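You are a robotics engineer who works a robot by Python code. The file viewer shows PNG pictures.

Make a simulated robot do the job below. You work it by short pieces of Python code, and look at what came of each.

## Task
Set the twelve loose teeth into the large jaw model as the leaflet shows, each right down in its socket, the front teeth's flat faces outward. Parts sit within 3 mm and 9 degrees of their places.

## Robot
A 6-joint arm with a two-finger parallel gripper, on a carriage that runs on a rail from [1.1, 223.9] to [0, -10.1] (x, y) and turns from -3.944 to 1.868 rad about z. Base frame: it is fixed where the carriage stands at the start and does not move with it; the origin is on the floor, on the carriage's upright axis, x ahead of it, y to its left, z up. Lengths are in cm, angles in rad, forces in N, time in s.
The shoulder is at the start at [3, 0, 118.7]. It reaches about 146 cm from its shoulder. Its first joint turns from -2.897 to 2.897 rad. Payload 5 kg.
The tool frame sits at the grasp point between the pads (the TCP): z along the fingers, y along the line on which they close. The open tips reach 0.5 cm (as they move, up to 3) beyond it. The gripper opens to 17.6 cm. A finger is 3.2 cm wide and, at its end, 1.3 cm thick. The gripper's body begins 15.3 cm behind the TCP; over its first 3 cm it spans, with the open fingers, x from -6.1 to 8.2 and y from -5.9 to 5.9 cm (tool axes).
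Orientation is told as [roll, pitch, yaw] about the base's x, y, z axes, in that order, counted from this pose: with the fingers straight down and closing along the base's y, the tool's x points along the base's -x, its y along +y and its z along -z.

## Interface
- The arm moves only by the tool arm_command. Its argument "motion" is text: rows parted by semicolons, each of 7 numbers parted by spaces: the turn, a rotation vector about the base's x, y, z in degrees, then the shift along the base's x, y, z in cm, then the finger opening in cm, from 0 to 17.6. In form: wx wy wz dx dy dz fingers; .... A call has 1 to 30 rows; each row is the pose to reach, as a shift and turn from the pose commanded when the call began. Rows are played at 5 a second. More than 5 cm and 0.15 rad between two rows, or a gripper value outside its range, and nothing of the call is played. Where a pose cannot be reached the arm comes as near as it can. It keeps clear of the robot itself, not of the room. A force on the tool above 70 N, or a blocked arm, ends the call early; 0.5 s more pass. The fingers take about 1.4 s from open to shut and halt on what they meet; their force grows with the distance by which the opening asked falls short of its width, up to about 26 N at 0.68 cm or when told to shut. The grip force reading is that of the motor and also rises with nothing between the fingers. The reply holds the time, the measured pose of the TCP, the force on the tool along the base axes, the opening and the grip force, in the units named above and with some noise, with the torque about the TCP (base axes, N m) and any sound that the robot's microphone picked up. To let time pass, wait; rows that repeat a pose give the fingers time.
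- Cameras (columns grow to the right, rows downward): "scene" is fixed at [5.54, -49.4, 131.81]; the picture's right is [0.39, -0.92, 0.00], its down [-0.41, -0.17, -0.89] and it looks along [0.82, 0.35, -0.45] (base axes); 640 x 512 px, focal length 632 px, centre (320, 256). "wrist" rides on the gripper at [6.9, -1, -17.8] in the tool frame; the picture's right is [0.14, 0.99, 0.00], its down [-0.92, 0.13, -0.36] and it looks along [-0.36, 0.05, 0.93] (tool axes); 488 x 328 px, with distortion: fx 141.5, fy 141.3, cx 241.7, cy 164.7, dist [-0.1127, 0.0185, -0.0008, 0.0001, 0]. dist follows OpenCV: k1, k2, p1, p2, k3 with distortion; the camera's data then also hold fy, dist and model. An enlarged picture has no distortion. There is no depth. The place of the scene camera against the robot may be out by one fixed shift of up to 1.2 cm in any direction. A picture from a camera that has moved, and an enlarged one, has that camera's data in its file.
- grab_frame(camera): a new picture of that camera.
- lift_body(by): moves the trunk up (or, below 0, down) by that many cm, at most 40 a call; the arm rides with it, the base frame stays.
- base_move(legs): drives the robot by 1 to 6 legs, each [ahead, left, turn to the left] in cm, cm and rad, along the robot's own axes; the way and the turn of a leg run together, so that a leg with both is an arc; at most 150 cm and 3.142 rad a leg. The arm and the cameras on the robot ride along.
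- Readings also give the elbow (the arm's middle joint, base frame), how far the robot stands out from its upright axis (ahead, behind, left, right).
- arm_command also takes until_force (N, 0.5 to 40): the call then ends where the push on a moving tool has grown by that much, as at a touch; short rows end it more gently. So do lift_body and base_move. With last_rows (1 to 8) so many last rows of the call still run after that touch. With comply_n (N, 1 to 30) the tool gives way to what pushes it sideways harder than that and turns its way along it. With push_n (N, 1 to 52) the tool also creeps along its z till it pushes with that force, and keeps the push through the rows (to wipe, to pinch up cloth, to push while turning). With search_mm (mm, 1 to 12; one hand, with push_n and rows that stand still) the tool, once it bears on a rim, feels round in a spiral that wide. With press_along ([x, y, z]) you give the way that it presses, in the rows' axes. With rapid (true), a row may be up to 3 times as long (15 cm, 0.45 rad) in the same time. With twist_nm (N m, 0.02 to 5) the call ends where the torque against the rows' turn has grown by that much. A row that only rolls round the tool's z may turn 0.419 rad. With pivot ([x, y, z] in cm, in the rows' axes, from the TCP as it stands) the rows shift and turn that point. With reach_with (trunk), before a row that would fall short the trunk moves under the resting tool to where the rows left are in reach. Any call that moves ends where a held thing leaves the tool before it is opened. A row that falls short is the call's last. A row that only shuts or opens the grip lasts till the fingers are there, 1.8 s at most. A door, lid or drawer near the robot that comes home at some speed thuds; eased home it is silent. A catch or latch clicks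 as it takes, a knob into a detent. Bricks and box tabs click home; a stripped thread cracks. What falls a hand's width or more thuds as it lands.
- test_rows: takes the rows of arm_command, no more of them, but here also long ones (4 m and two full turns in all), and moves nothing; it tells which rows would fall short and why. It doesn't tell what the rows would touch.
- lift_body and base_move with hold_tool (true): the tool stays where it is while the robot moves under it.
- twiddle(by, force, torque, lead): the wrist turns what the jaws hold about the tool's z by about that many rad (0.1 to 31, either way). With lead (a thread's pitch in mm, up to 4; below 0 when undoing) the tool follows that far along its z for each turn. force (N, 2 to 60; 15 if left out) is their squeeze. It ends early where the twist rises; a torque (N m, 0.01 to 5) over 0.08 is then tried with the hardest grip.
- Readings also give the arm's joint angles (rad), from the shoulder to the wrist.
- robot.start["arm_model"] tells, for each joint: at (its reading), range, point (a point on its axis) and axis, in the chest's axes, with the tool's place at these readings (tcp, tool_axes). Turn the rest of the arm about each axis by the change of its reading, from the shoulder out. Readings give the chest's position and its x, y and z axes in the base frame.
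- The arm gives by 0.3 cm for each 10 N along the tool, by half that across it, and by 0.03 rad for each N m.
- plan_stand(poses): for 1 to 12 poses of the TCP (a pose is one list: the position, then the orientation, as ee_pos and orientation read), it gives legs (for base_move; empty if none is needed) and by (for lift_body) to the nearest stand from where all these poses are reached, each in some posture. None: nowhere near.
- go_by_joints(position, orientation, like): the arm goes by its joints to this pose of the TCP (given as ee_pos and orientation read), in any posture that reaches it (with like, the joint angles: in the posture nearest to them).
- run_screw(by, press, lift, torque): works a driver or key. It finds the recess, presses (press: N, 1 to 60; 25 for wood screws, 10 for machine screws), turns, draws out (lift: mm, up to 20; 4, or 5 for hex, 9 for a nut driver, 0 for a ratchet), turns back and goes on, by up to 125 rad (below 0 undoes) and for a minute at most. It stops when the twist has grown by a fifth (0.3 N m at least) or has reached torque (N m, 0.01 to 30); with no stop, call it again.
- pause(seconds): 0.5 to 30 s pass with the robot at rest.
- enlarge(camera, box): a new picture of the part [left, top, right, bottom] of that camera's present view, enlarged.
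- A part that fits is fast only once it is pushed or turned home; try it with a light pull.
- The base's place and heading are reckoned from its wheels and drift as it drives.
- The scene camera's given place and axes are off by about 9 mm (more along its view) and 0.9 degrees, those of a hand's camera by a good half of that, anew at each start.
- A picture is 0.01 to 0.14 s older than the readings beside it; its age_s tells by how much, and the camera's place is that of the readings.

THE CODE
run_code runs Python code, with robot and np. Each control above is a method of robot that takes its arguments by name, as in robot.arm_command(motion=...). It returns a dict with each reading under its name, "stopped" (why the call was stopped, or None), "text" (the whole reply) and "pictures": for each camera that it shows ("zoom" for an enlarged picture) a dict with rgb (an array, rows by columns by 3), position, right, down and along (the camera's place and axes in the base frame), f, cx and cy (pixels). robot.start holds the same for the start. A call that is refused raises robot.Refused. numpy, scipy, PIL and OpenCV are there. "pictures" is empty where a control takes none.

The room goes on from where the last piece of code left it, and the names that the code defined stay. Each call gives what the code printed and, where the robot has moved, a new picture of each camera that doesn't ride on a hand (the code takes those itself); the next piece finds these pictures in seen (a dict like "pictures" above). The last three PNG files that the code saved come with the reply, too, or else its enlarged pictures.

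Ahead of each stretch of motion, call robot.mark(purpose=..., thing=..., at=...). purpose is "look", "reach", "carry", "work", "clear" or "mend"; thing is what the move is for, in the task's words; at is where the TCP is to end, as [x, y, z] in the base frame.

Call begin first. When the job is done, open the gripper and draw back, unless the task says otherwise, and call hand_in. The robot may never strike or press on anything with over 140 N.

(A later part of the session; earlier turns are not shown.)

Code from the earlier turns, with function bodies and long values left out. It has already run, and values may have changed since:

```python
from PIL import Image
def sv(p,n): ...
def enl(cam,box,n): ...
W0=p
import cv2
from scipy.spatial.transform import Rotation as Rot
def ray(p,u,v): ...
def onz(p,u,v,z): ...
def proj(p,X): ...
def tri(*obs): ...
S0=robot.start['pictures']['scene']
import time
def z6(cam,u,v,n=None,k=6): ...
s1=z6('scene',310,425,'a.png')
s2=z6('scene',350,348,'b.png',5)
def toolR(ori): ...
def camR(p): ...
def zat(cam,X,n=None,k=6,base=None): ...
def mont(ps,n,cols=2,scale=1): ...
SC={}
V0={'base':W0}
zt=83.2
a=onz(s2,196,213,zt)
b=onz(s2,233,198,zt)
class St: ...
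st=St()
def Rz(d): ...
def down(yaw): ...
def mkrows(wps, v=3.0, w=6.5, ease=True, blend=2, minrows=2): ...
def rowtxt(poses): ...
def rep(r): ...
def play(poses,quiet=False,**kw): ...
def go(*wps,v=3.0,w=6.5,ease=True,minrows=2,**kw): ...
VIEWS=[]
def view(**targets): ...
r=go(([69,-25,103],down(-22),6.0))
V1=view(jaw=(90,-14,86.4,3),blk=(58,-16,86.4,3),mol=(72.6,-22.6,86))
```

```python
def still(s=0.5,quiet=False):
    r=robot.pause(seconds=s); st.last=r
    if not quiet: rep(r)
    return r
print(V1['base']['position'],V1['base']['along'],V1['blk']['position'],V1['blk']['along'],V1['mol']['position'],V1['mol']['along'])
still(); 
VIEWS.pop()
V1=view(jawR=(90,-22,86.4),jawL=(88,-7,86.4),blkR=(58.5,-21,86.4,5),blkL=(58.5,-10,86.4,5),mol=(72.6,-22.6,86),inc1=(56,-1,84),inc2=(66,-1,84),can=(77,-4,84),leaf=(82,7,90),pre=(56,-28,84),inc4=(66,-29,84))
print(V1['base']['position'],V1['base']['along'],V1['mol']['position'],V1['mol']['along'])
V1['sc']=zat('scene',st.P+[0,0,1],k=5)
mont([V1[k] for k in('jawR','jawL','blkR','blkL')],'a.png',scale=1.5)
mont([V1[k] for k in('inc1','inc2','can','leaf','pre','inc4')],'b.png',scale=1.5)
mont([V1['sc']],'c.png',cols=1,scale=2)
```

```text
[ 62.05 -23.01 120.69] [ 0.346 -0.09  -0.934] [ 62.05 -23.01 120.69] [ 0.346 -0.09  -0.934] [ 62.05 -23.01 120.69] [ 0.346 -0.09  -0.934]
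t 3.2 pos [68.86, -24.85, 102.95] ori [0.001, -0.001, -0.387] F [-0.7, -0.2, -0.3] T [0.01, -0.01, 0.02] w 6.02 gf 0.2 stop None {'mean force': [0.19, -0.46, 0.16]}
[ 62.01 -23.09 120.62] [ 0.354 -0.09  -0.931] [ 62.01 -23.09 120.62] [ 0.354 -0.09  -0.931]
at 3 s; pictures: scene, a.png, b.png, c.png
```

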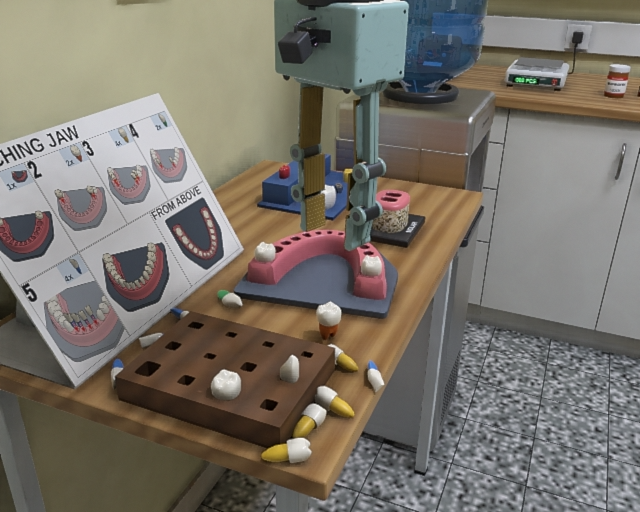

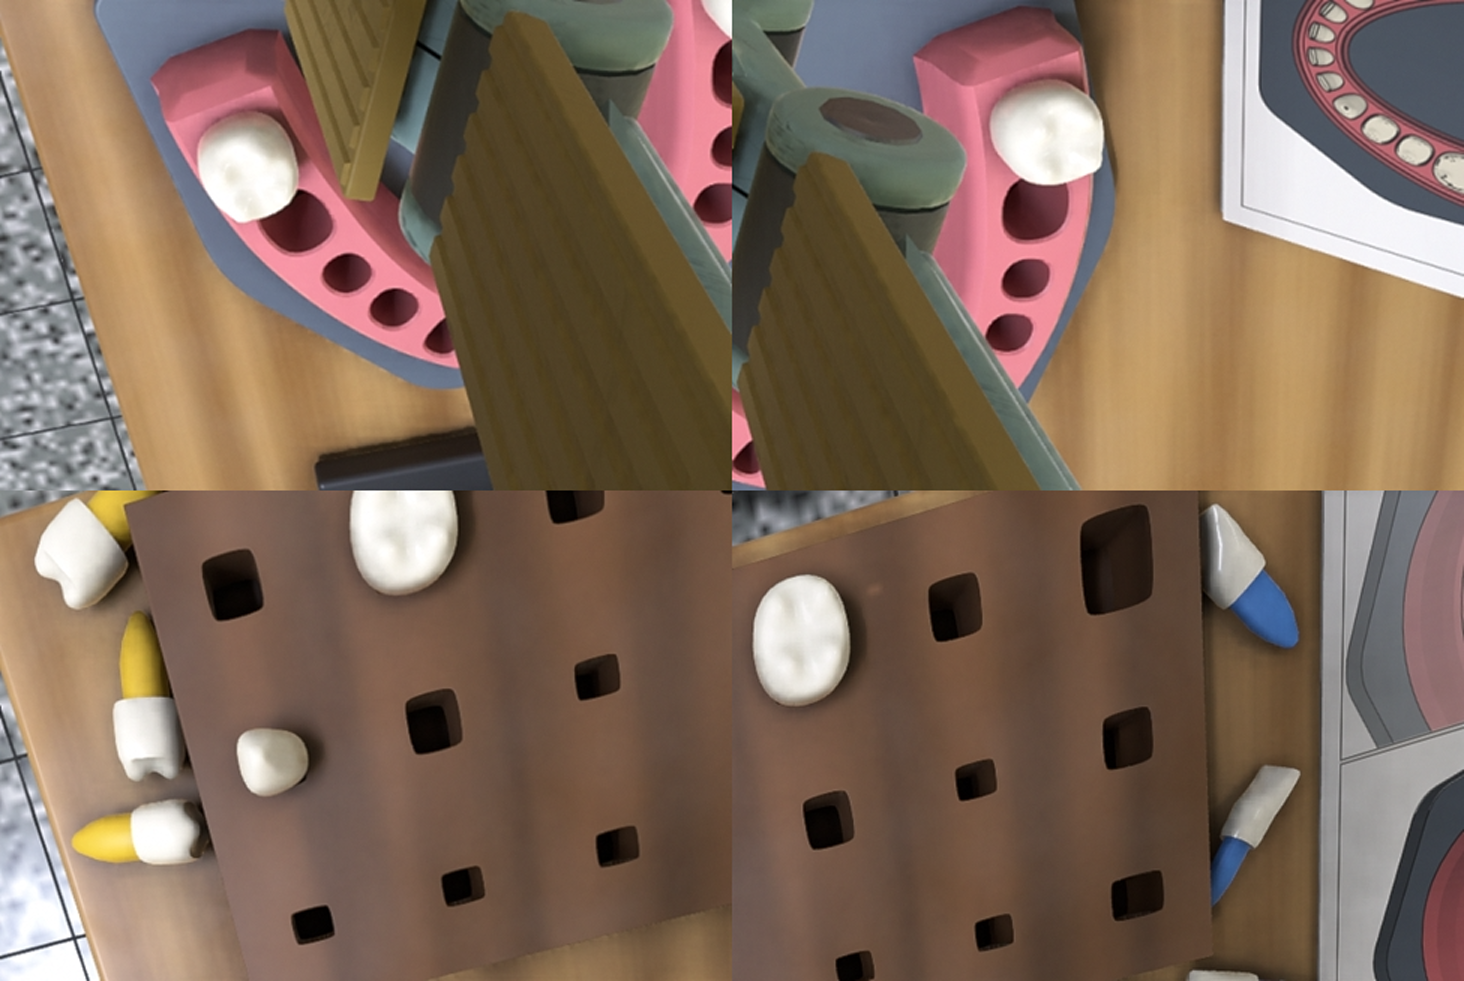

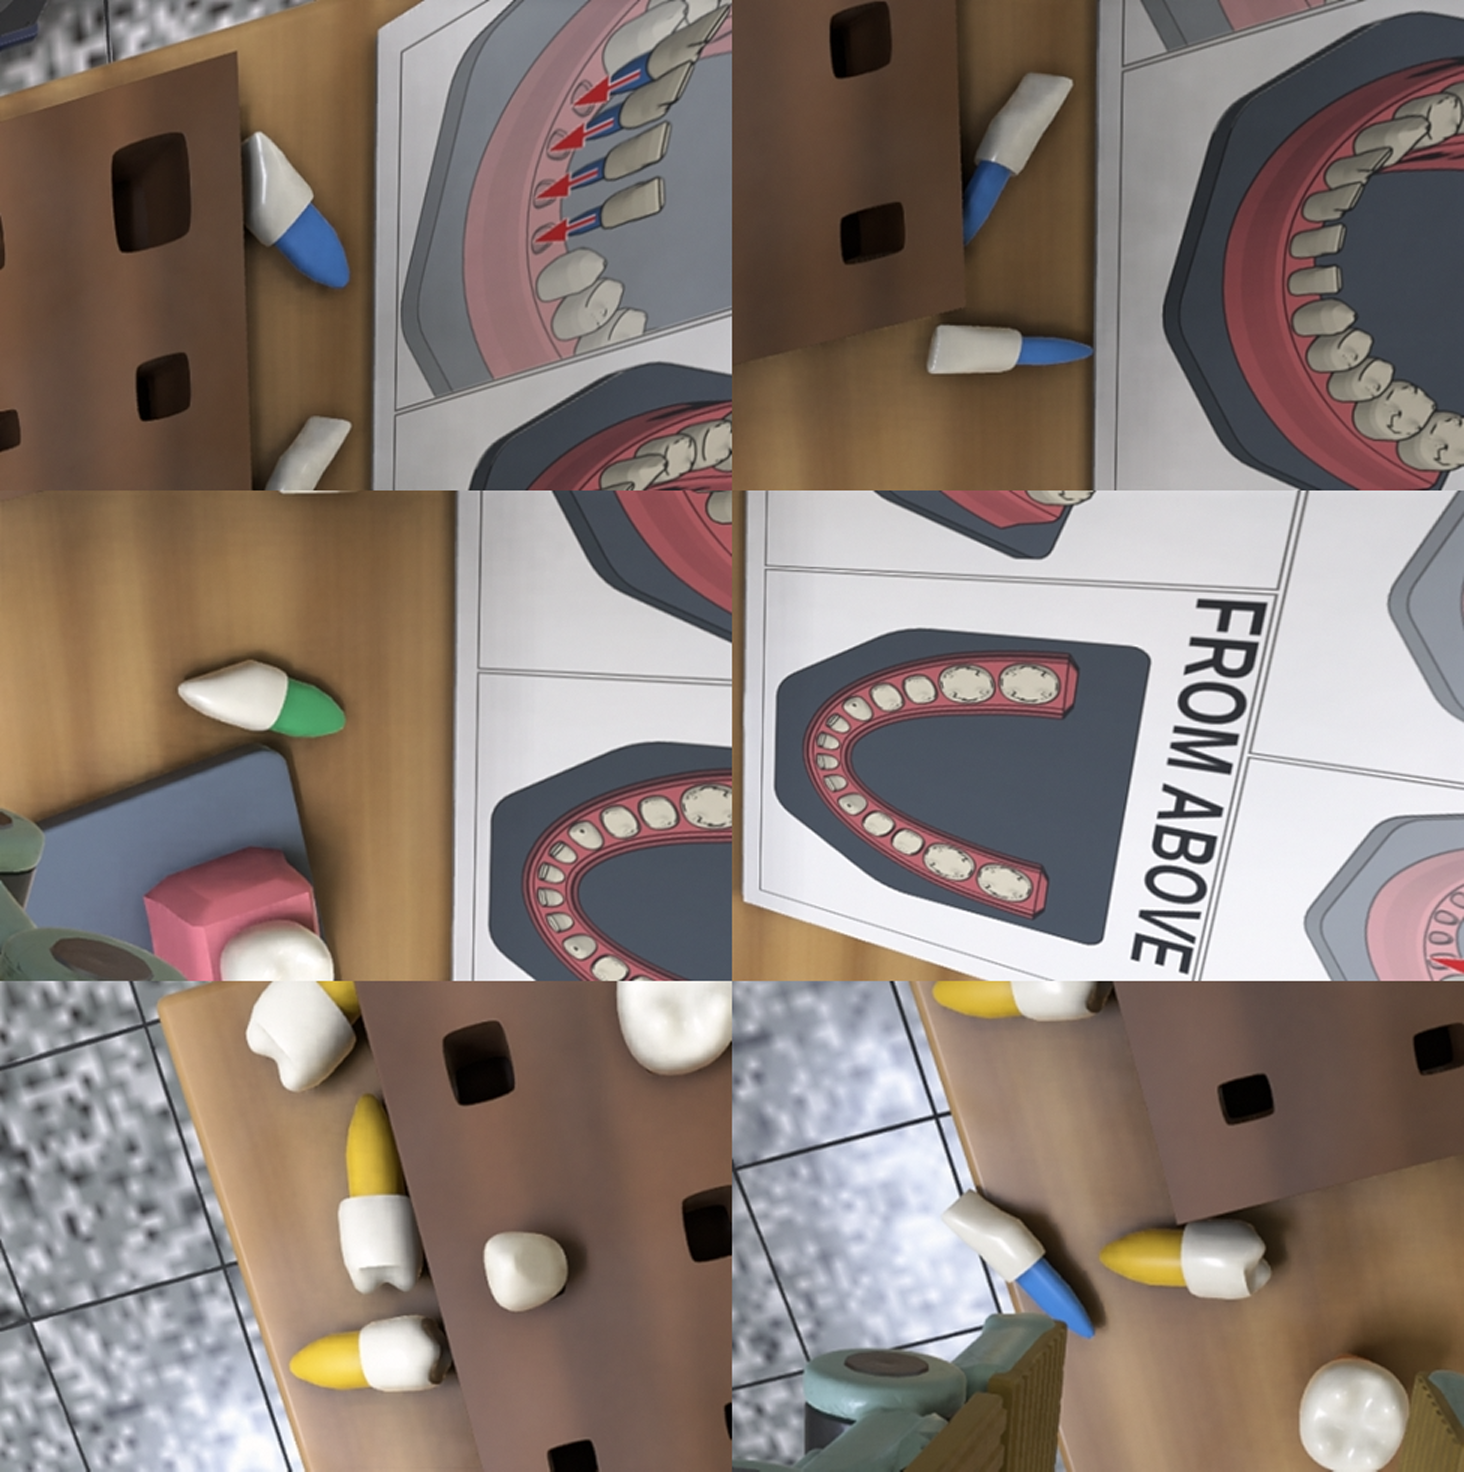

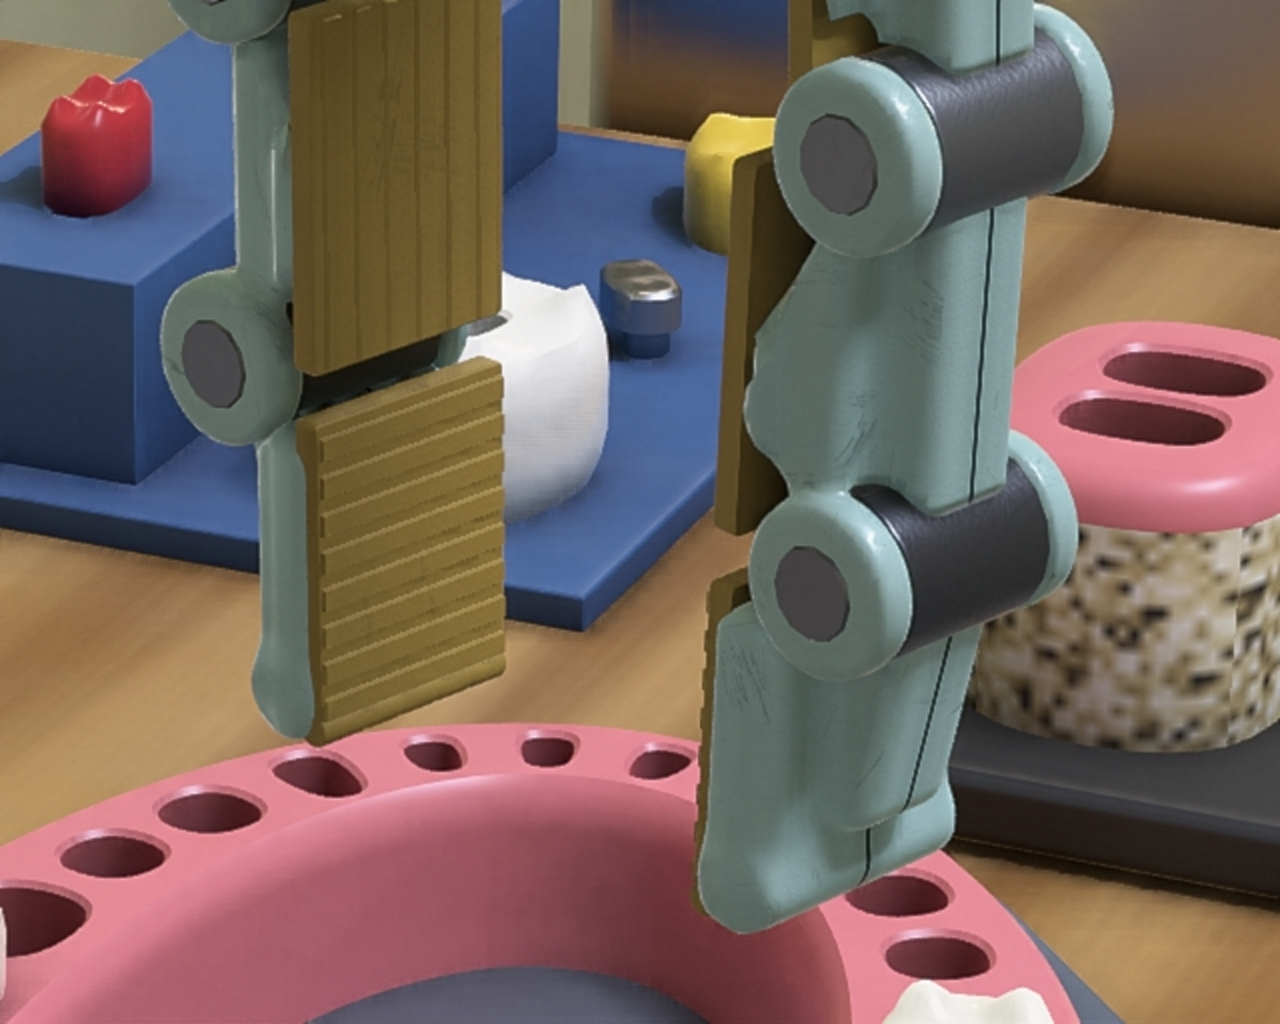

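```python
from scipy import ndimage as ndi
from scipy.optimize import least_squares
AM=robot.start['arm_model']
def fk(q,chest=(0.03,0.07,118.62)):
    R=np.eye(3);t=np.zeros(3)
    for i in range(7):
        ax=np.array(AM['axis'][i],float)
        if np.linalg.norm(ax)<.5: continue
        Ri=Rot.from_rotvec(ax/np.linalg.norm(ax)*(q[i]-AM['at'][i])).as_matrix(); pt=np.array(AM['point'][i])
        t=R@(pt-Ri@pt)+t; R=R@Ri
    return R@np.array(AM['tcp'])+t+np.array(chest), R@np.array(AM['tool_axes']).T
def eul(R): return Rot.from_matrix(R@np.diag([-1.,1,-1])).as_euler('xyz')
for r_ in (r,st.last):
    P,R=fk(r_['joint angles'],r_['chest position']); print(r_['joint angles'],r_['chest position'],P,eul(R))
for V in VIEWS:
    print(V['R'].T@(V['base']['position']-V['P'])); print(V['R'].T@camR(V['base']))
def ortho(p,c,half,res=40,z=None):
    # image: right = -y, up = +x
    hx,hy=(half,half) if np.isscalar(half) else half
    z=c[2] if z is None else z
    xs=c[0]+hx-(np.arange(int(2*hx*res))+.5)/res; ys=c[1]+hy-(np.arange(int(2*hy*res))+.5)/res
    X,Y=np.meshgrid(xs,ys,indexing='ij')
    uv=proj(p,np.stack([X.ravel(),Y.ravel(),np.full(X.size,z)],1)).reshape(*X.shape,2).astype(np.float32)-0.5
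    return cv2.remap(p['rgb'],uv[...,0],uv[...,1],cv2.INTER_CUBIC),X,Y
def findhole(p,u,v,z,half=2.2,frac=0.72):
    c=onz(p,u,v,z); im,X,Y=ortho(p,c,half)
    g=ndi.gaussian_filter(im[...,0].astype(float),0.8); n=g.shape[0]
    valid=im.sum(2)>0
    bg=ndi.grey_closing(g,size=(110,110)); bg=np.minimum(bg,np.percentile(g[valid],85))
    m=(g<frac*bg)&valid; m=ndi.binary_opening(m,iterations=2)
    lab,_=ndi.label(m); l=lab[n//2,n//2]
    m=ndi.binary_fill_holes(lab==l) if l else np.zeros_like(m)
    cs,_=cv2.findContours(m.astype(np.uint8),cv2.RETR_EXTERNAL,cv2.CHAIN_APPROX_NONE)
    if not cs: return None,im,None
    h=cv2.convexHull(cs[0]); m=cv2.fillPoly(np.zeros(m.shape,np.uint8),[h],1)>0
    C=np.array([X[m].mean(),Y[m].mean(),z]); vis=im.copy(); cv2.polylines(vis,[h],True,(0,255,0),1)
    return proj(p,C),vis,np.stack([X[m],Y[m]],1)
# seeds: (view, picture, feature, u, v)
seeds=[]
def sd(vi,p,off,scale,**f):
    for k,(u,v) in f.items(): seeds.append((vi,p,k,(u-off[0])/scale,(v-off[1])/scale))
sd('S',SC['jawL'],(0,0),1,L5=(296,167),L4=(355,141),L3=(420,118),L2=(489,105),L1=(557,103))
sd('S',SC['jawR'],(640,0),1,R1=(905,87),R2=(961,105),R3=(1010,131),R4=(1046,166),R5=(1071,204))
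sd('S',SC['blkL'],(0,512),1,b23=(446,608),b13=(310,731),b03=(157,869),b12=(531,793),b02=(388,937))
sd('S',SC['blkR'],(640,512),1,b22=(729,544),b21=(950,602),b20=(1183,663),b11=(832,737),b00=(954,965))
sd(0,V0['jaw'],(0,0),1.5,L5=(459,287),L4=(430,316),L3=(397,342),L2=(360,361),L1=(323,370),R1=(287,370),R2=(254,362),R3=(227,343),R4=(204,317),R5=(188,287))
sd(0,V0['blk'],(732,0),1.5,b00=(893,202),b02=(1158,242),b03=(1288,261),b11=(978,346),b12=(1104,364),b13=(1228,382))
sd(1,V1['jawR'],(0,0),1.5,R5=(347,273),R4=(394,308))
sd(1,V1['jawL'],(732,0),1.5,L5=(1026,279),L4=(1009,332))
sd(1,V1['blkR'],(0,490.5),1.5,b00=(233,585),b11=(433,721),b12=(598,677),b20=(312,924),b21=(462,886),b22=(617,846))
sd(1,V1['blkL'],(732,490.5),1.5,b02=(955,606),b03=(1116,560),b13=(1128,738),b23=(1138,895))
OBS=[];vis=[]
for vi,p_,k,u,v in seeds:
    uv,im,_=findhole(p_,u,v,86.4)
    cv2.putText(im,f'{vi} {k}',(2,14),0,.5,(255,255,255)); vis.append(im)
    if uv is not None: OBS.append((vi,p_,k,uv))
mont(vis,'a.png',cols=9)
V1['f1']=zat('wrist',V1['P']+V1['R']@[0,-3,1]);V1['f2']=zat('wrist',V1['P']+V1['R']@[0,3,1])
mont([V1['f1'],V1['f2']],'b.png',cols=1,scale=2)
```

```text
[0.358, 0.567, 0.0, 1.929, -0.01, 0.651, 0.03] [0.03, 0.07, 118.62] [ 68.906 -24.786 102.829] [-0.006  0.005 -0.38 ]
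[0.36, 0.564, 0.0, 1.934, 0.0, 0.641, 0.028] [0.03, 0.08, 118.62] [ 68.964 -24.732 102.88 ] [ 0.    -0.003 -0.388]
[  7.18  -0.86 -17.8 ]
[[ 0.139 -0.922 -0.361]
 [ 0.99   0.129  0.05 ]
 [ 0.    -0.364  0.931]]
[  6.99   -0.938 -17.678]
[[ 0.137 -0.922 -0.361]
 [ 0.991  0.128  0.049]
 [ 0.001 -0.365  0.931]]
at 3 s; pictures: a.png, b.png
```

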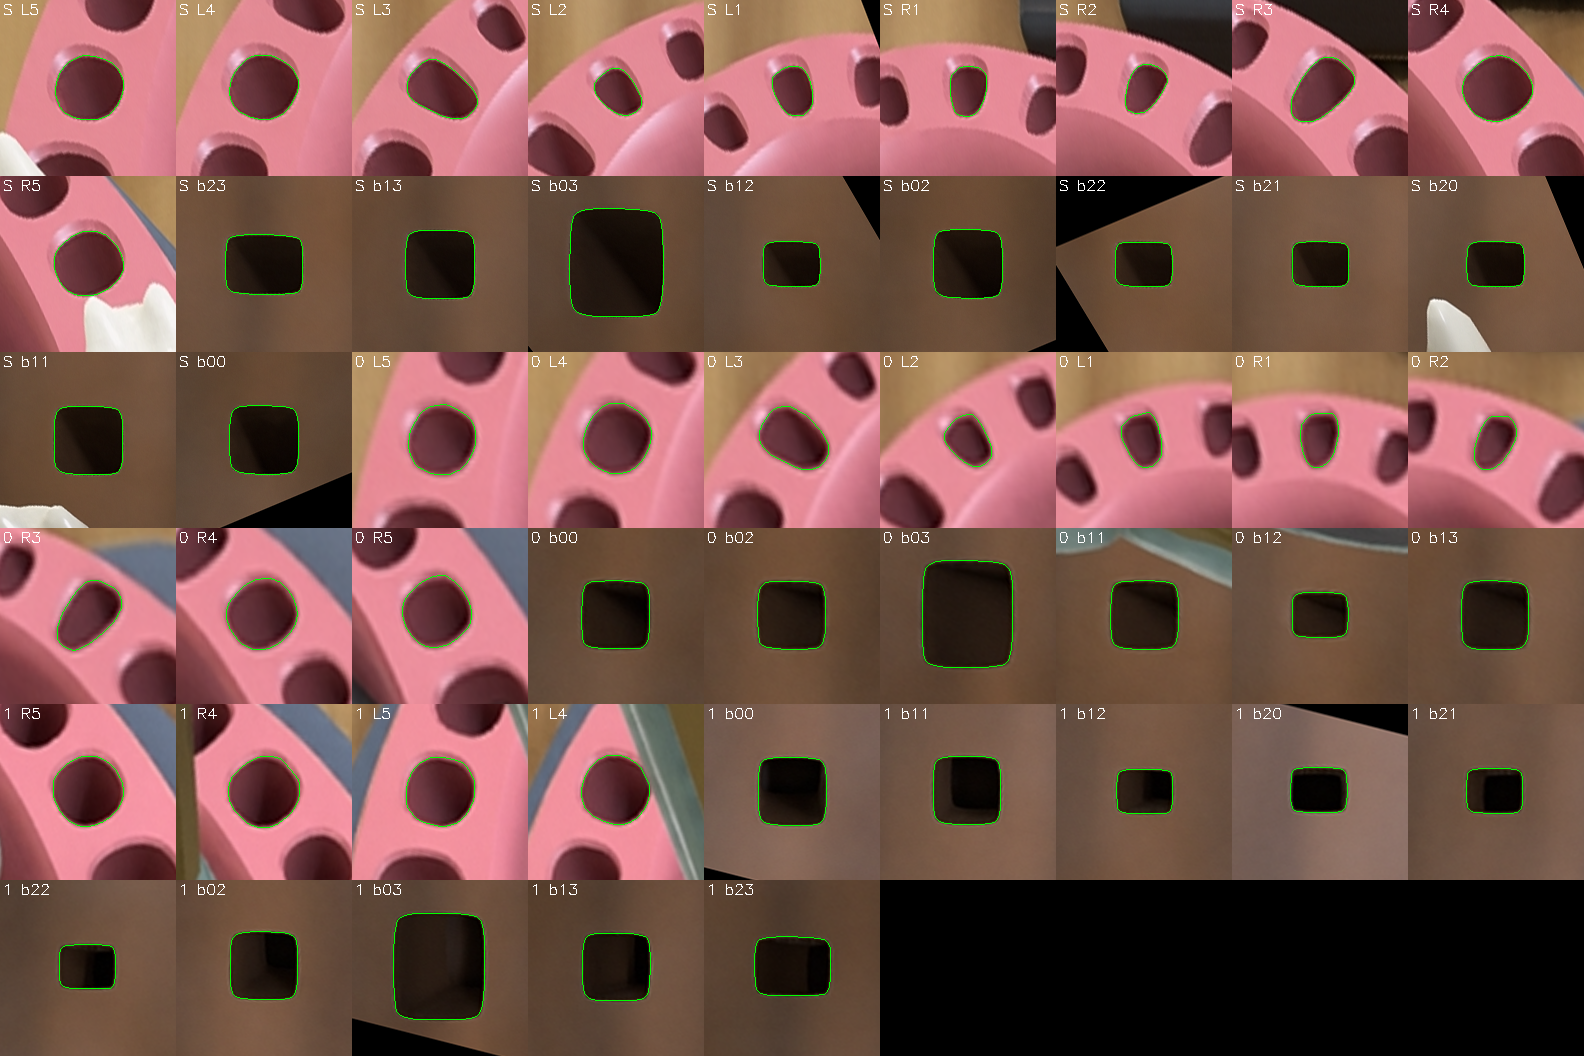

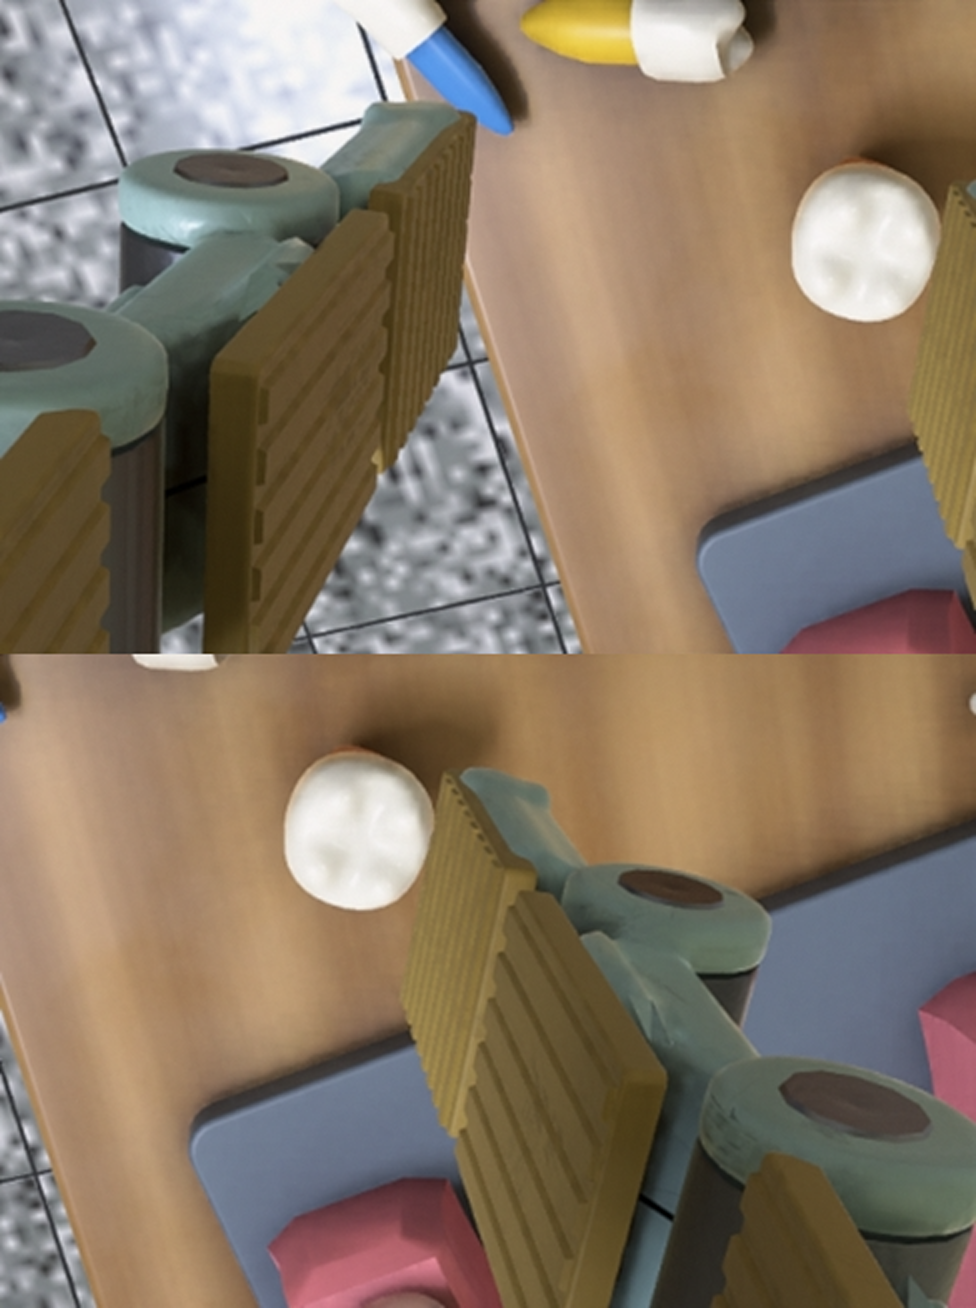

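```python
HR0=V0['R'].T@camR(V0['base']); U,_,Vt=np.linalg.svd(HR0); HR0=U@Vt; HP0=np.array([6.95,-.97,-17.78])
SR0=camR(S0); U,_,Vt=np.linalg.svd(SR0); SR0=U@Vt; SP0=np.array(S0['position'],float)
# finger obs: (view, cam, picture, sx, sy, u, v)
FO=[(1,'w',V1['f1'],1,-1,237,58),(1,'w',V1['f1'],-1,-1,228,172.5),(1,'w',V1['f2'],1,1,223.5,60),(1,'w',V1['f2'],-1,1,201,174.5),
    (0,'w',V0['f1'],1,-1,582/1.5,94/1.5),(0,'w',V0['f1'],-1,-1,588/1.5,270/1.5),(0,'w',V0['f2'],1,1,240/1.5,60/1.5),(0,'w',V0['f2'],-1,1,185/1.5,220/1.5),
    (1,'s',V1['sc'],1,1,161.5,370.5),(1,'s',V1['sc'],-1,1,252.5,334)]
def rv(x): return Rot.from_rotvec(x).as_matrix()
def withpose(p,P,R):
    q=dict(p); q['position']=np.array(P); q['right'],q['down'],q['along']=R.T; return q
cal=St()
def ba(verbose=True):
    names=sorted({o[2] for o in OBS}); vids=sorted({o[0] for o in OBS if o[0]!='S'}|{f[0] for f in FO})
    X0={k:np.mean([onz(o[1],*o[3],86.4) for o in OBS if o[2]==k],0) for k in names}
    nv=len(vids)
    def un(x):
        c=St(); c.HP=HP0+x[0:3]; c.HR=rv(x[3:6])@HR0; c.SP=SP0+x[6:9]; c.SR=rv(x[9:12])@SR0
        c.zb,c.zj,c.hw,c.zt,c.zt0,c.dg,c.ch=x[12:19]
        c.T={v:(VIEWS[v]['P']+x[19+6*i:22+6*i],rv(x[22+6*i:25+6*i])@VIEWS[v]['R']) for i,v in enumerate(vids)}
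        o=19+6*nv
        c.X={k:np.r_[x[o+2*i:o+2*i+2],c.zb if k[0]=='b' else c.zj] for i,k in enumerate(names)}
        return c
    def cam(c,vi,p):
        if vi=='S': return withpose(p,c.SP,c.SR)
        P,R=c.T[vi]; return withpose(p,P+R@c.HP,R@c.HR)
    def res(x,det=False):
        c=un(x); out=[x[0:3]/.35,x[3:6]/.006,x[6:9]/.9,x[9:12]/.012,[(c.dg)/.1,(c.hw-1.55)/.2,(c.ch-.05)/.05]]
        for i in range(nv): out+= [x[19+6*i:22+6*i]/.06,x[22+6*i:25+6*i]/.0015]
        D=[]
        for vi,p,k,uv in OBS:
            q=cam(c,vi,p); X=c.X[k].copy(); d=X-q['position']
            if k[0]!='b':
                h=np.linalg.norm(d[:2]); X[:2]-=d[:2]/h*c.ch*max(0,h/abs(d[2])-1)
            e=(proj(q,X)-uv)*(d@q['along'])/q['f']; out.append(e/(.015 if k[0]=='b' else .03)); D.append((vi,k,e))
        for vi,cm,p,sx,sy,u,v in FO:
            P,R=c.T[vi]; w=VIEWS[vi].get('w',17.57)
            X=P+R@[sx*c.hw,sy*(w/2+c.dg),c.zt0 if w>10 else c.zt]; q=cam(c,'S' if cm=='s' else vi,p)
            e=(proj(q,X)-[u,v])*((X-q['position'])@q['along'])/q['f']; out.append(e/(.15 if w>10 else .05)); D.append((vi,'f'+cm,e))
        return D if det else np.concatenate(out)
    x0=np.r_[np.zeros(12),86.4,86.4,1.55,2.8,.5,0,.05,np.zeros(6*nv),np.concatenate([X0[k][:2] for k in names])]
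    s=least_squares(res,x0,loss='soft_l1',f_scale=2,x_scale='jac'); c=un(s.x)
    sdv=np.sqrt(np.diag(np.linalg.inv(s.jac.T@s.jac)))
    cal.__dict__.update(c.__dict__)
    if verbose:
        print('cost',s.cost,len(s.fun)); print('hand',s.x[:6],sdv[:6]); print('scene',s.x[6:12],sdv[6:12]); print('zb zj hw zt zt0 dg ch',s.x[12:19],sdv[12:19])
        for i,v in enumerate(vids): print(v,s.x[19+6*i:25+6*i])
        for i,k in enumerate(names): print(k,c.X[k],sdv[19+6*nv+2*i:][:2])
        print([(a,b,e.round(2).tolist()) for a,b,e in res(s.x,True) if np.linalg.norm(e)>.05])
ba()
```

```text
cost 8.579728112501446 147
hand [-0.568  0.505  0.036 -0.005  0.002 -0.007] [0.063 0.053 0.328 0.002 0.002 0.003]
scene [-0.911 -0.138  0.232 -0.013 -0.003 -0.001] [0.203 0.192 0.352 0.001 0.002 0.003]
zb zj hw zt zt0 dg ch [85.74  86.802  1.565  2.671  0.202  0.041  0.044] [0.355 0.362 0.024 0.341 0.362 0.029 0.049]
0 [-0.006  0.015 -0.015  0.     0.001  0.001]
1 [ 0.009 -0.014  0.014 -0.    -0.001 -0.   ]
L1 [ 96.957 -13.201  86.802] [0.171 0.139]
L2 [ 95.984 -11.498  86.802] [0.17  0.141]
L3 [ 94.388 -10.037  86.802] [0.167 0.141]
L4 [92.296 -8.945 86.802] [0.161 0.139]
L5 [90.065 -8.211 86.802] [0.155 0.138]
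R1 [ 97.252 -15.141  86.802] [0.17  0.135]
R2 [ 96.822 -17.055  86.802] [0.167 0.13 ]
R3 [ 95.719 -18.929  86.802] [0.162 0.124]
R4 [ 94.035 -20.586  86.802] [0.153 0.115]
R5 [ 92.111 -21.953  86.802] [0.145 0.109]
b00 [ 53.638 -23.483  85.74 ] [0.075 0.074]
b02 [ 53.656 -12.673  85.74 ] [0.091 0.1  ]
b03 [53.673 -7.257 85.74 ] [0.102 0.117]
b11 [ 58.845 -18.094  85.74 ] [0.078 0.082]
b12 [ 58.86  -12.687  85.74 ] [0.088 0.097]
b13 [58.868 -7.273 85.74 ] [0.099 0.114]
b20 [ 64.029 -23.507  85.74 ] [0.071 0.069]
b21 [ 64.044 -18.11   85.74 ] [0.079 0.081]
b22 [ 64.064 -12.702  85.74 ] [0.088 0.095]
b23 [64.077 -7.279 85.74 ] [0.099 0.112]
[(1, 'fw', [0.01, -0.05]), (0, 'fw', [-0.05, 0.02]), (0, 'fw', [-0.02, 0.1])]
at 3 s; pictures: none, as the robot has not moved
```

```python
HP0=np.array([6.95,-.97,-17.58])
ba(False); print(cal.HP,cal.zb,cal.zj,cal.zt)
def cs(p): return withpose(p,cal.SP,cal.SR)
def cw(V,k):
    i=[j for j,W in enumerate(VIEWS) if W is V][0]
    P,R=cal.T.get(i,(V.get('Pf',V['P']),V.get('Rf',V['R']))); return withpose(V[k],P+R@cal.HP,R@cal.HR)
def og(p,c,half,res=60,step=1):
    im,X,Y=ortho(p,np.array(c,float),half,res); im=im.copy(); ov=im.copy()
    for x in np.arange(np.ceil(X.min()/step)*step,X.max(),step):
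        r_=int(round((X.max()-x)*res)); cv2.line(ov,(0,r_),(im.shape[1],r_),(0,255,255),1); cv2.putText(im,'%g'%x,(0,r_-2),0,.4,(0,255,0)); cv2.putText(ov,'%g'%x,(0,r_-2),0,.4,(0,255,0))
    for y in np.arange(np.ceil(Y.min()/step)*step,Y.max(),step):
        c_=int(round((Y.max()-y)*res)); cv2.line(ov,(c_,0),(c_,im.shape[0]),(0,255,255),1); cv2.putText(im,'%g'%y,(c_+2,10),0,.4,(0,255,0)); cv2.putText(ov,'%g'%y,(c_+2,10),0,.4,(0,255,0))
    return cv2.addWeighted(im,.7,ov,.3,0)
mont([og(cw(V1,'mol'),[72.6,-22.3,86.6],4),og(cw(V1,'jawR'),[89,-23,cal.zj],4),og(cw(V1,'jawL'),[87,-8,cal.zj],4),og(cw(V1,'blkL'),[54,-18,cal.zb+1],4)],'a.png')
mont([SC['mol'],SC['molb']],'b.png',scale=1.25)
```

```text
[  6.381  -0.465 -17.569] 85.56547035447822 86.62654221430209 2.8455973825239496
at 3 s; pictures: a.png, b.png
```

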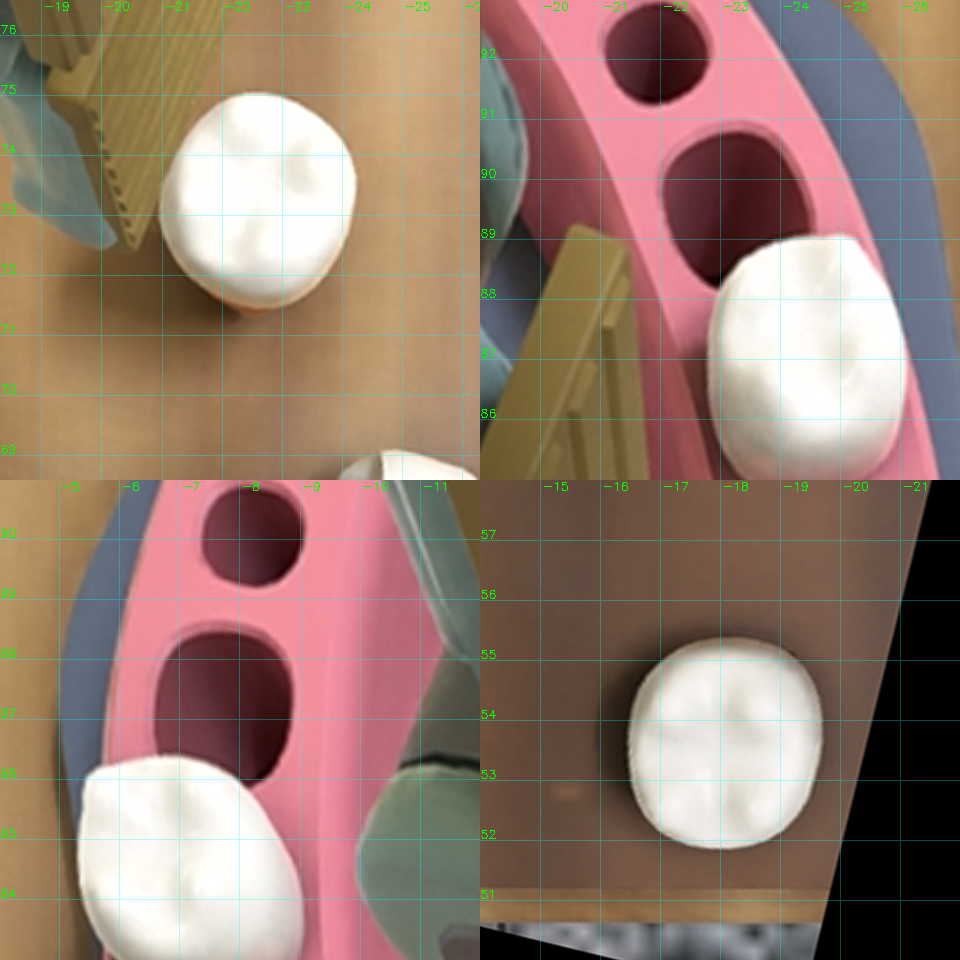

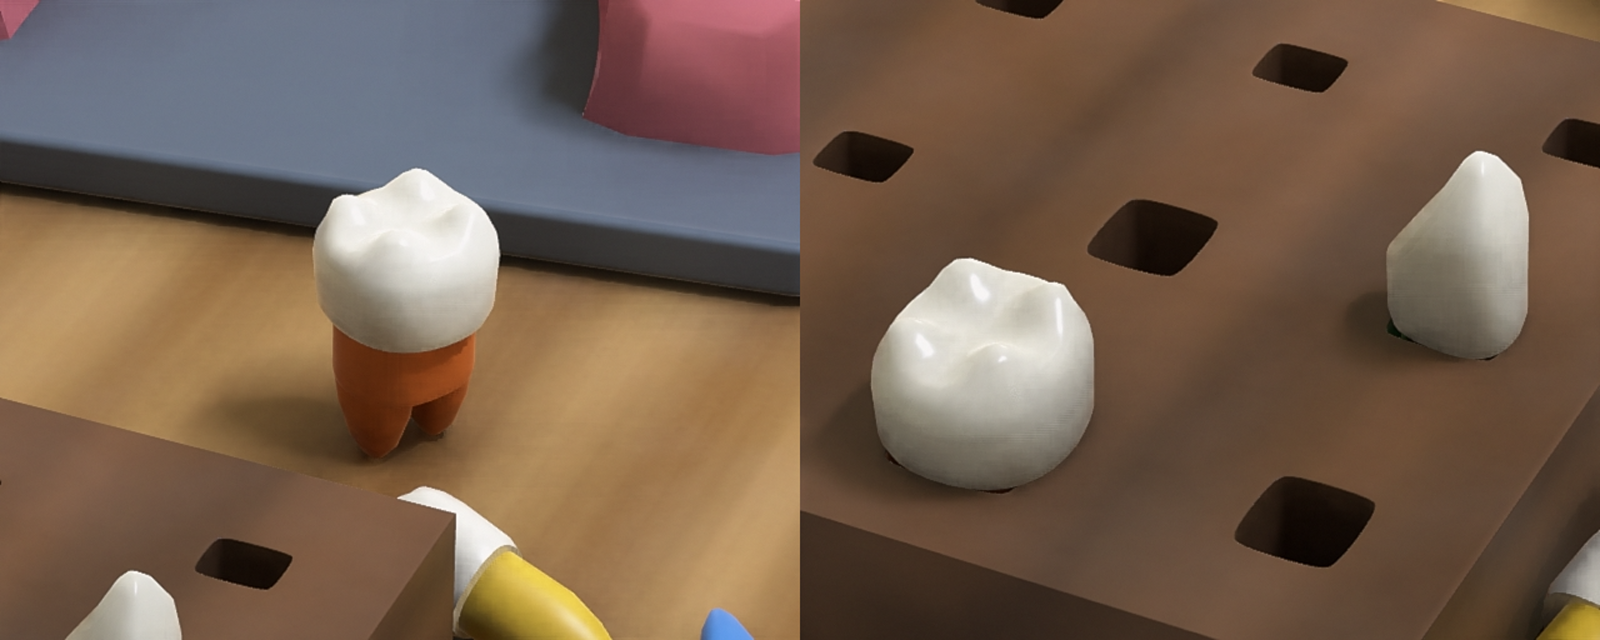

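```python
def vert(p,xy,u,v):
    o,d=ray(p,u,v); t=((np.array(xy[:2])-o[:2])@d[:2])/(d[:2]@d[:2]); return o+t*d
c1=onz(cs(s2),246.5,254.5,cal.zb); print('block corner',c1,vert(cs(s2),c1,244,366))
c2=onz(cs(s1),138,270,cal.zb); print(c2)
print(onz(cw(V1,'inc1'),237/1.5,51/1.5,cal.zb),onz(cw(V1,'inc2'),(965-732)/1.5,306/1.5,cal.zb))
print('inc4 root tip',tri((cs(s2),421,319),(cw(V1,'inc4'),(1092-732)/1.5,(1336-981)/1.5),(cw(V0,'mol'),203/1.5,(683-490.5)/1.5)))
print('pre root tip',tri((cs(s2),358,366),(cw(V1,'inc4'),(1100-732)/1.5,(1256-981)/1.5),(cw(V0,'mol'),238/1.5,(635-490.5)/1.5)))
def arch():
    L=np.array([cal.X['L%d'%i][:2] for i in range(1,6)]);R=np.array([cal.X['R%d'%i][:2] for i in range(1,6)])
    d=(L-R).sum(0); s=d/np.linalg.norm(d); f=np.array([s[1],-s[0]]); m=(L+R)/2
    o=f*(m[0]@f)+s*(m@s).mean()
    return o,f,s,((L-R)@s)/2,(m-o)@f,(m-o)@s
o,f,s,ss,ff,e=arch(); print(o,np.degrees(np.arctan2(f[1],f[0])),ss,ff,e)
# loft models
def loft(secs,n=2.6,N=48,egg=0):
    th=np.linspace(0,2*np.pi,N,endpoint=False); c=np.sign(np.cos(th))*abs(np.cos(th))**(2/n); s=np.sign(np.sin(th))*abs(np.sin(th))**(2/n)
    return np.concatenate([np.stack([a*c*(1+egg*(s-1)/2),y0+b*s,np.full(N,h)],1) for h,a,b,y0 in secs])
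def hull(p,X):
    uv=proj(p,X).astype(np.float32); return cv2.convexHull(uv)[:,0]
def overlay(p,parts,P,R,sc=3,crop=3.5,extra=None):
    im=cv2.resize(p['rgb'],None,fx=sc,fy=sc,interpolation=cv2.INTER_CUBIC)
    for X in parts: cv2.polylines(im,[np.int32((hull(p,X@R.T+P)*sc-.5)*16)],True,(255,0,255),1,cv2.LINE_AA,4)
    if extra is not None:
        for e in extra: cv2.circle(im,tuple(np.int32(e*sc)),2,(0,255,0),-1)
    c=proj(p,P)*sc; h=crop*p['f']*sc/((P-p['position'])@p['along'])*1.15
    M=np.array([[250/h,0,250-250/h*c[0]],[0,250/h,250-250/h*c[1]]])
    if h>300: im=cv2.GaussianBlur(im,(0,0),h/600)
    return cv2.warpAffine(im,M,(500,500))
MOL=[loft([(0,1.5,1.35,0),(.5,1.7,1.55,0),(1.0,1.75,1.6,0),(1.6,1.65,1.5,0),(2.2,1.1,1.0,0)]),loft([(0,1.25,1.1,0),(-1.3,1.15,1.0,0),(-2.7,.75,.2,0)],3)]
P=np.array([73.1,-22.55,85.3]);R=Rz(-32)
mont([overlay(q,MOL,P,R) for q in (cs(SC['mol']),cw(V1,'mol'),cw(V0,'mol'))]+[overlay(q,MOL,np.array([53.64,-18.08,cal.zb]),Rz(0)) for q in (cs(SC['molb']),cw(V1,'blkL'),cw(V0,'blk'))],'a.png',cols=3)
```

```text
block corner [ 66.821 -26.183  85.565] [ 66.827 -26.201  82.086]
[ 50.853 -26.147  85.565]
[50.888 -4.566 85.565] [66.849 -4.606 85.565]
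inc4 root tip (array([ 69.817, -29.996,  82.704]), [0.018, 0.017, 0.007])
pre root tip (array([ 67.504, -29.063,  82.516]), [0.023, 0.019, 0.032])
[ 97.107 -14.175] 8.5071069744623 [0.981 2.81  4.496 5.885 6.947] [ 0.    -0.71  -2.075 -3.983 -6.085] [ 0.004  0.004 -0.001 -0.001 -0.007]
at 3 s; pictures: a.png
```

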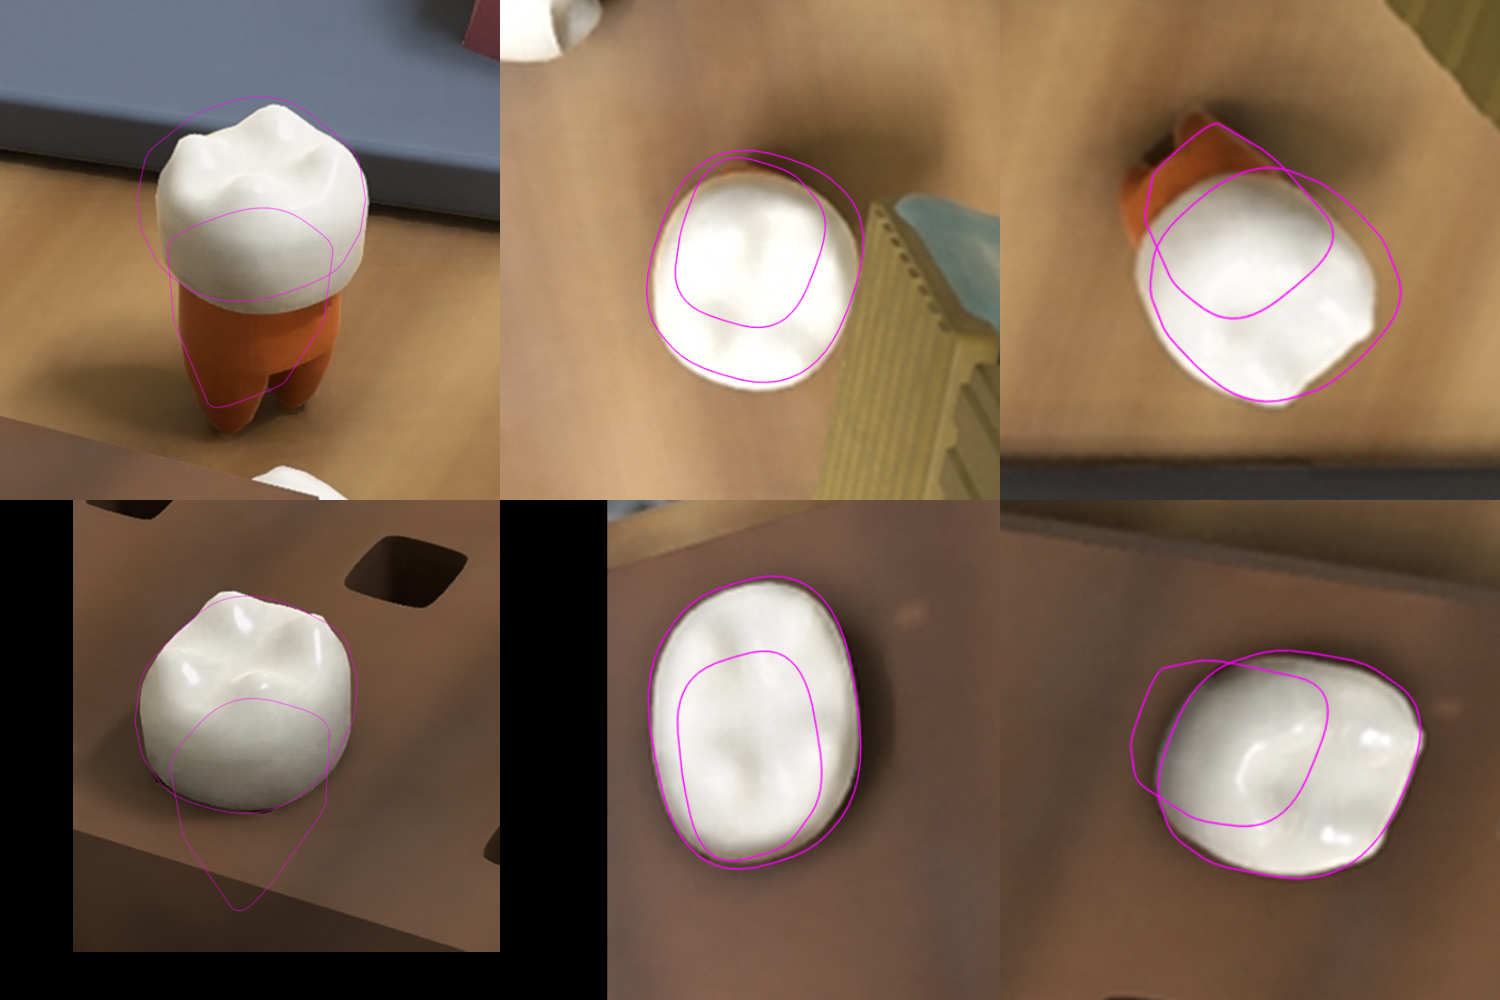

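```python
def sec(h,a,b,y0,n,egg,N=32):
    th=np.linspace(0,2*np.pi,N,endpoint=False); c=np.sign(np.cos(th))*abs(np.cos(th))**(2/n); s=np.sign(np.sin(th))*abs(np.sin(th))**(2/n)
    return np.stack([a*c*(1+egg*s),y0+b*s,np.full(N,h)],1)
CH=np.array([0,.2,.45,.75,1.]); RH=np.array([0,.35,.7,1.])
# shape: H, L, n, egg, rn, regg, a[5], b[5], y0[5], ra[4], rb[4]
SH={'mol':np.r_[2.25,3.0,2.6,0,2.8,0,[1.5,1.62,1.68,1.58,.9],[1.35,1.48,1.52,1.42,.85],np.zeros(5),[1.25,1.2,1.1,.75],[1.1,1.05,.8,.2]],
    'pre':np.r_[2.4,3.0,2.4,0,2.3,0,[.95,1.05,1.1,1.0,.15],[1.0,1.1,1.15,1.05,.6],np.zeros(5),[.75,.72,.55,.15],[.75,.72,.55,.15]],
    'can':np.r_[3.1,3.0,2.4,.15,2.4,.15,[.8,.9,.95,.75,.1],[1.05,1.1,1.0,.6,.1],[0,0,.05,.25,.4],[.62,.6,.45,.1],[.85,.8,.6,.12]],
    'inc':np.r_[2.8,3.0,2.6,.15,2.4,.15,[.58,.62,.68,.74,.76],[.8,.85,.7,.4,.12],[0,0,.1,.3,.45],[.45,.43,.33,.08],[.62,.6,.45,.1]]}
SH0={k:v.copy() for k,v in SH.items()}
def shape(t,s=None):
    s=SH[t] if s is None else s
    H,L,n,egg,rn,regg=s[:6]; a,b,y0=s[6:11],s[11:16],s[16:21]; ra,rb=s[21:25],s[25:29]
    ns=[n]*5; eg=[egg]*5
    if t=='mol': ns[4]=8
    if t=='inc': ns[3]=n+1; ns[4]=6; eg[3]=egg/2; eg[4]=0
    return [np.concatenate([sec(H*CH[i],a[i],b[i],y0[i],ns[i],eg[i]) for i in range(5)]),np.concatenate([sec(-L*RH[i],ra[i],rb[i],0,rn,regg) for i in range(4)])]
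def classes(im,t):
    f=im.astype(float)+1; r,g,b=f[...,0],f[...,1],f[...,2]
    cr=((r-b)/r<.27)&((r-b)/r>-.06)&((r-g)/r<.115)&((r-g)/r>-.045)&(r>70)
    if t=='mol': ro=(g/r<.5)&(b/r<.27)&(r>60)
    if t=='pre': ro=(b/g<.47)&(g/r>.715)&(r>105)
    if t=='can': ro=(g/r>1.3)&(g/b>1.2)
    if t=='inc': ro=(b/r>1.5)&(b/g>1.25)
    return cr,ro
def edges(p,t,P,R,marg=.6,sc=2,excl=None):
    parts=shape(t); k=p['f']*sc/((P-p['position'])@p['along'])
    im=cv2.resize(cv2.GaussianBlur(p['rgb'],(0,0),.5),None,fx=sc,fy=sc,interpolation=cv2.INTER_CUBIC)
    ms=[]
    for X,m in zip(parts,classes(im,t)):
        h=np.int32(hull(p,X@R.T+P)*sc); z=cv2.fillPoly(np.zeros(m.shape,np.uint8),[h],1)
        near=cv2.distanceTransform(1-z,cv2.DIST_L2,3)<marg*k
        m=cv2.morphologyEx((m&near).astype(np.uint8),cv2.MORPH_OPEN,cv2.getStructuringElement(2,(5,5)))
        lab,n=ndi.label(m)
        if n: m=ndi.binary_fill_holes(lab==1+np.argmax(ndi.sum(z,lab,range(1,n+1))))
        ms.append(m.astype(np.uint8))
    above=(p['position']-P)@R[:,2]>0; out=[]
    for i,m in enumerate(ms):
        cs_,_=cv2.findContours(m,cv2.RETR_EXTERNAL,cv2.CHAIN_APPROX_NONE)
        if not cs_: out.append(np.zeros((0,2))); continue
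        c=cs_[0][:,0]; hl=cv2.convexHull(c)
        ok=np.array([cv2.pointPolygonTest(hl,(float(x),float(y)),True)<.05*k for x,y in c])
        do=cv2.distanceTransform(1-ms[1-i],cv2.DIST_L2,3)[c[:,1],c[:,0]]
        if (i==1)==above: ok&=do>.18*k
        ok&=(c[:,0]>2)&(c[:,1]>2)&(c[:,0]<m.shape[1]-3)&(c[:,1]<m.shape[0]-3)
        c=(c[ok]+.5)/sc
        for E in (excl or []):
            h=hull(p,E); c=c[[cv2.pointPolygonTest(h,(float(x),float(y)),True)<-.12*k/sc for x,y in c]] if len(c) else c
        out.append(c[::max(1,int(.12*k))])
    return out
def sdist(h,pts):
    h=h.astype(float); e=np.roll(h,-1,0)-h; l=np.linalg.norm(e,axis=1); ok=l>1e-6; nrm=np.stack([e[ok,1],-e[ok,0]],1)/l[ok,None]; h=h[ok]
    if ((h-h.mean(0))*nrm).sum()<0: nrm=-nrm
    return (pts@nrm.T-(h*nrm).sum(1)).max(1)
def hull64(p,X):
    uv=proj(p,X); return uv[cv2.convexHull(uv.astype(np.float32),returnPoints=False)[:,0]]
def silres(parts,P,R,pics,E):
    out=[np.zeros(0)]
    for p,e in zip(pics,E):
        k=p['f']/((P-p['position'])@p['along'])
        for X,pts in zip(parts,e):
            if len(pts): out.append(sdist(hull64(p,X@R.T+P),pts)/k)
    return np.concatenate(out)/.03
def fit(t,T,fshape=False,iters=2,marg=.6,sp=.5,sr=.5):
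    # T: list of dict(P,R,pics,excl)
    for it in range(iters):
        for d in T: d['E']=[edges(p,t,d['P'],d['R'],marg if it==0 else .35,excl=(d.get('excl') or {}).get(i)) for i,p in enumerate(d['pics'])]
        sg=np.r_[.3,.3,.4,.1,.4,.1,np.full(23,.12)]
        if t in('mol','pre'): sg[[3,5]]=1e-3; sg[16:21]=1e-3
        def res(x):
            s=SH[t]+x[6*len(T):] if fshape else SH[t]; parts=shape(t,s); out=[(s-SH0[t])/sg*2] if fshape else []
            for i,d in enumerate(T):
                y=x[6*i:6*i+6]; P=d['P']+y[:3]; R=rv(y[3:])@d['R']
                out+=[silres(parts,P,R,d['pics'],d['E']),y[:3]/sp,y[3:]/sr]
                if 'con' in d: out.append(np.atleast_1d(d['con'](P,R,parts)))
            return np.concatenate(out)
        n=6*len(T)+(29 if fshape else 0)
        def jac(x):
            r0=res(x); return np.stack([(res(x+1e-3*np.eye(n)[i])-r0)/1e-3 for i in range(n)],1)
        s=least_squares(res,np.zeros(n),jac,loss='soft_l1' if it==0 else 'cauchy',f_scale=1.5,max_nfev=30)
        if fshape: SH[t]=SH[t]+s.x[6*len(T):]
        for i,d in enumerate(T): d['P']=d['P']+s.x[6*i:6*i+3]; d['R']=rv(s.x[6*i+3:6*i+6])@d['R']
    return s.cost/len(s.fun)
def show(t,T,n,cols=3):
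    mont([overlay(p,shape(t),d['P'],d['R'],extra=np.concatenate(d['E'][i]) if 'E' in d else None) for d in T for i,p in enumerate(d['pics'])],n,cols=cols)
M1=dict(P=np.array([73.1,-22.7,85.1]),R=Rz(-32),pics=[cs(SC['mol']),cw(V1,'mol'),cw(V0,'mol')])
M2=dict(P=np.array([53.64,-18.08,cal.zb]),R=Rz(0),pics=[cs(SC['molb']),cw(V1,'blkL'),cw(V0,'blk')])
t0=time.time(); print(fit('mol',[M1,M2]),fit('mol',[M1,M2],True),time.time()-t0); print(SH['mol'])
for d in(M1,M2): print(d['P'],Rot.from_matrix(d['R']).as_euler('xyz',degrees=True))
show('mol',[M1,M2],'a.png')
```

```text
1.0962647960238117 0.5849169171446311 3.2662856578826904
[ 1.793  3.351  2.346  0.     2.931 -0.     1.409  1.519  1.63   1.602  1.155  1.547  1.586  1.57   1.498  1.104  0.     0.    -0.    -0.     0.
  0.983  0.899  0.974  0.725  1.041  1.038  0.827  0.117]
[ 73.479 -22.569  85.153] [  3.008   0.539 -28.248]
[ 53.73  -18.038  85.805] [ 3.216 -6.764 -1.16 ]
at 3 s; pictures: a.png
```

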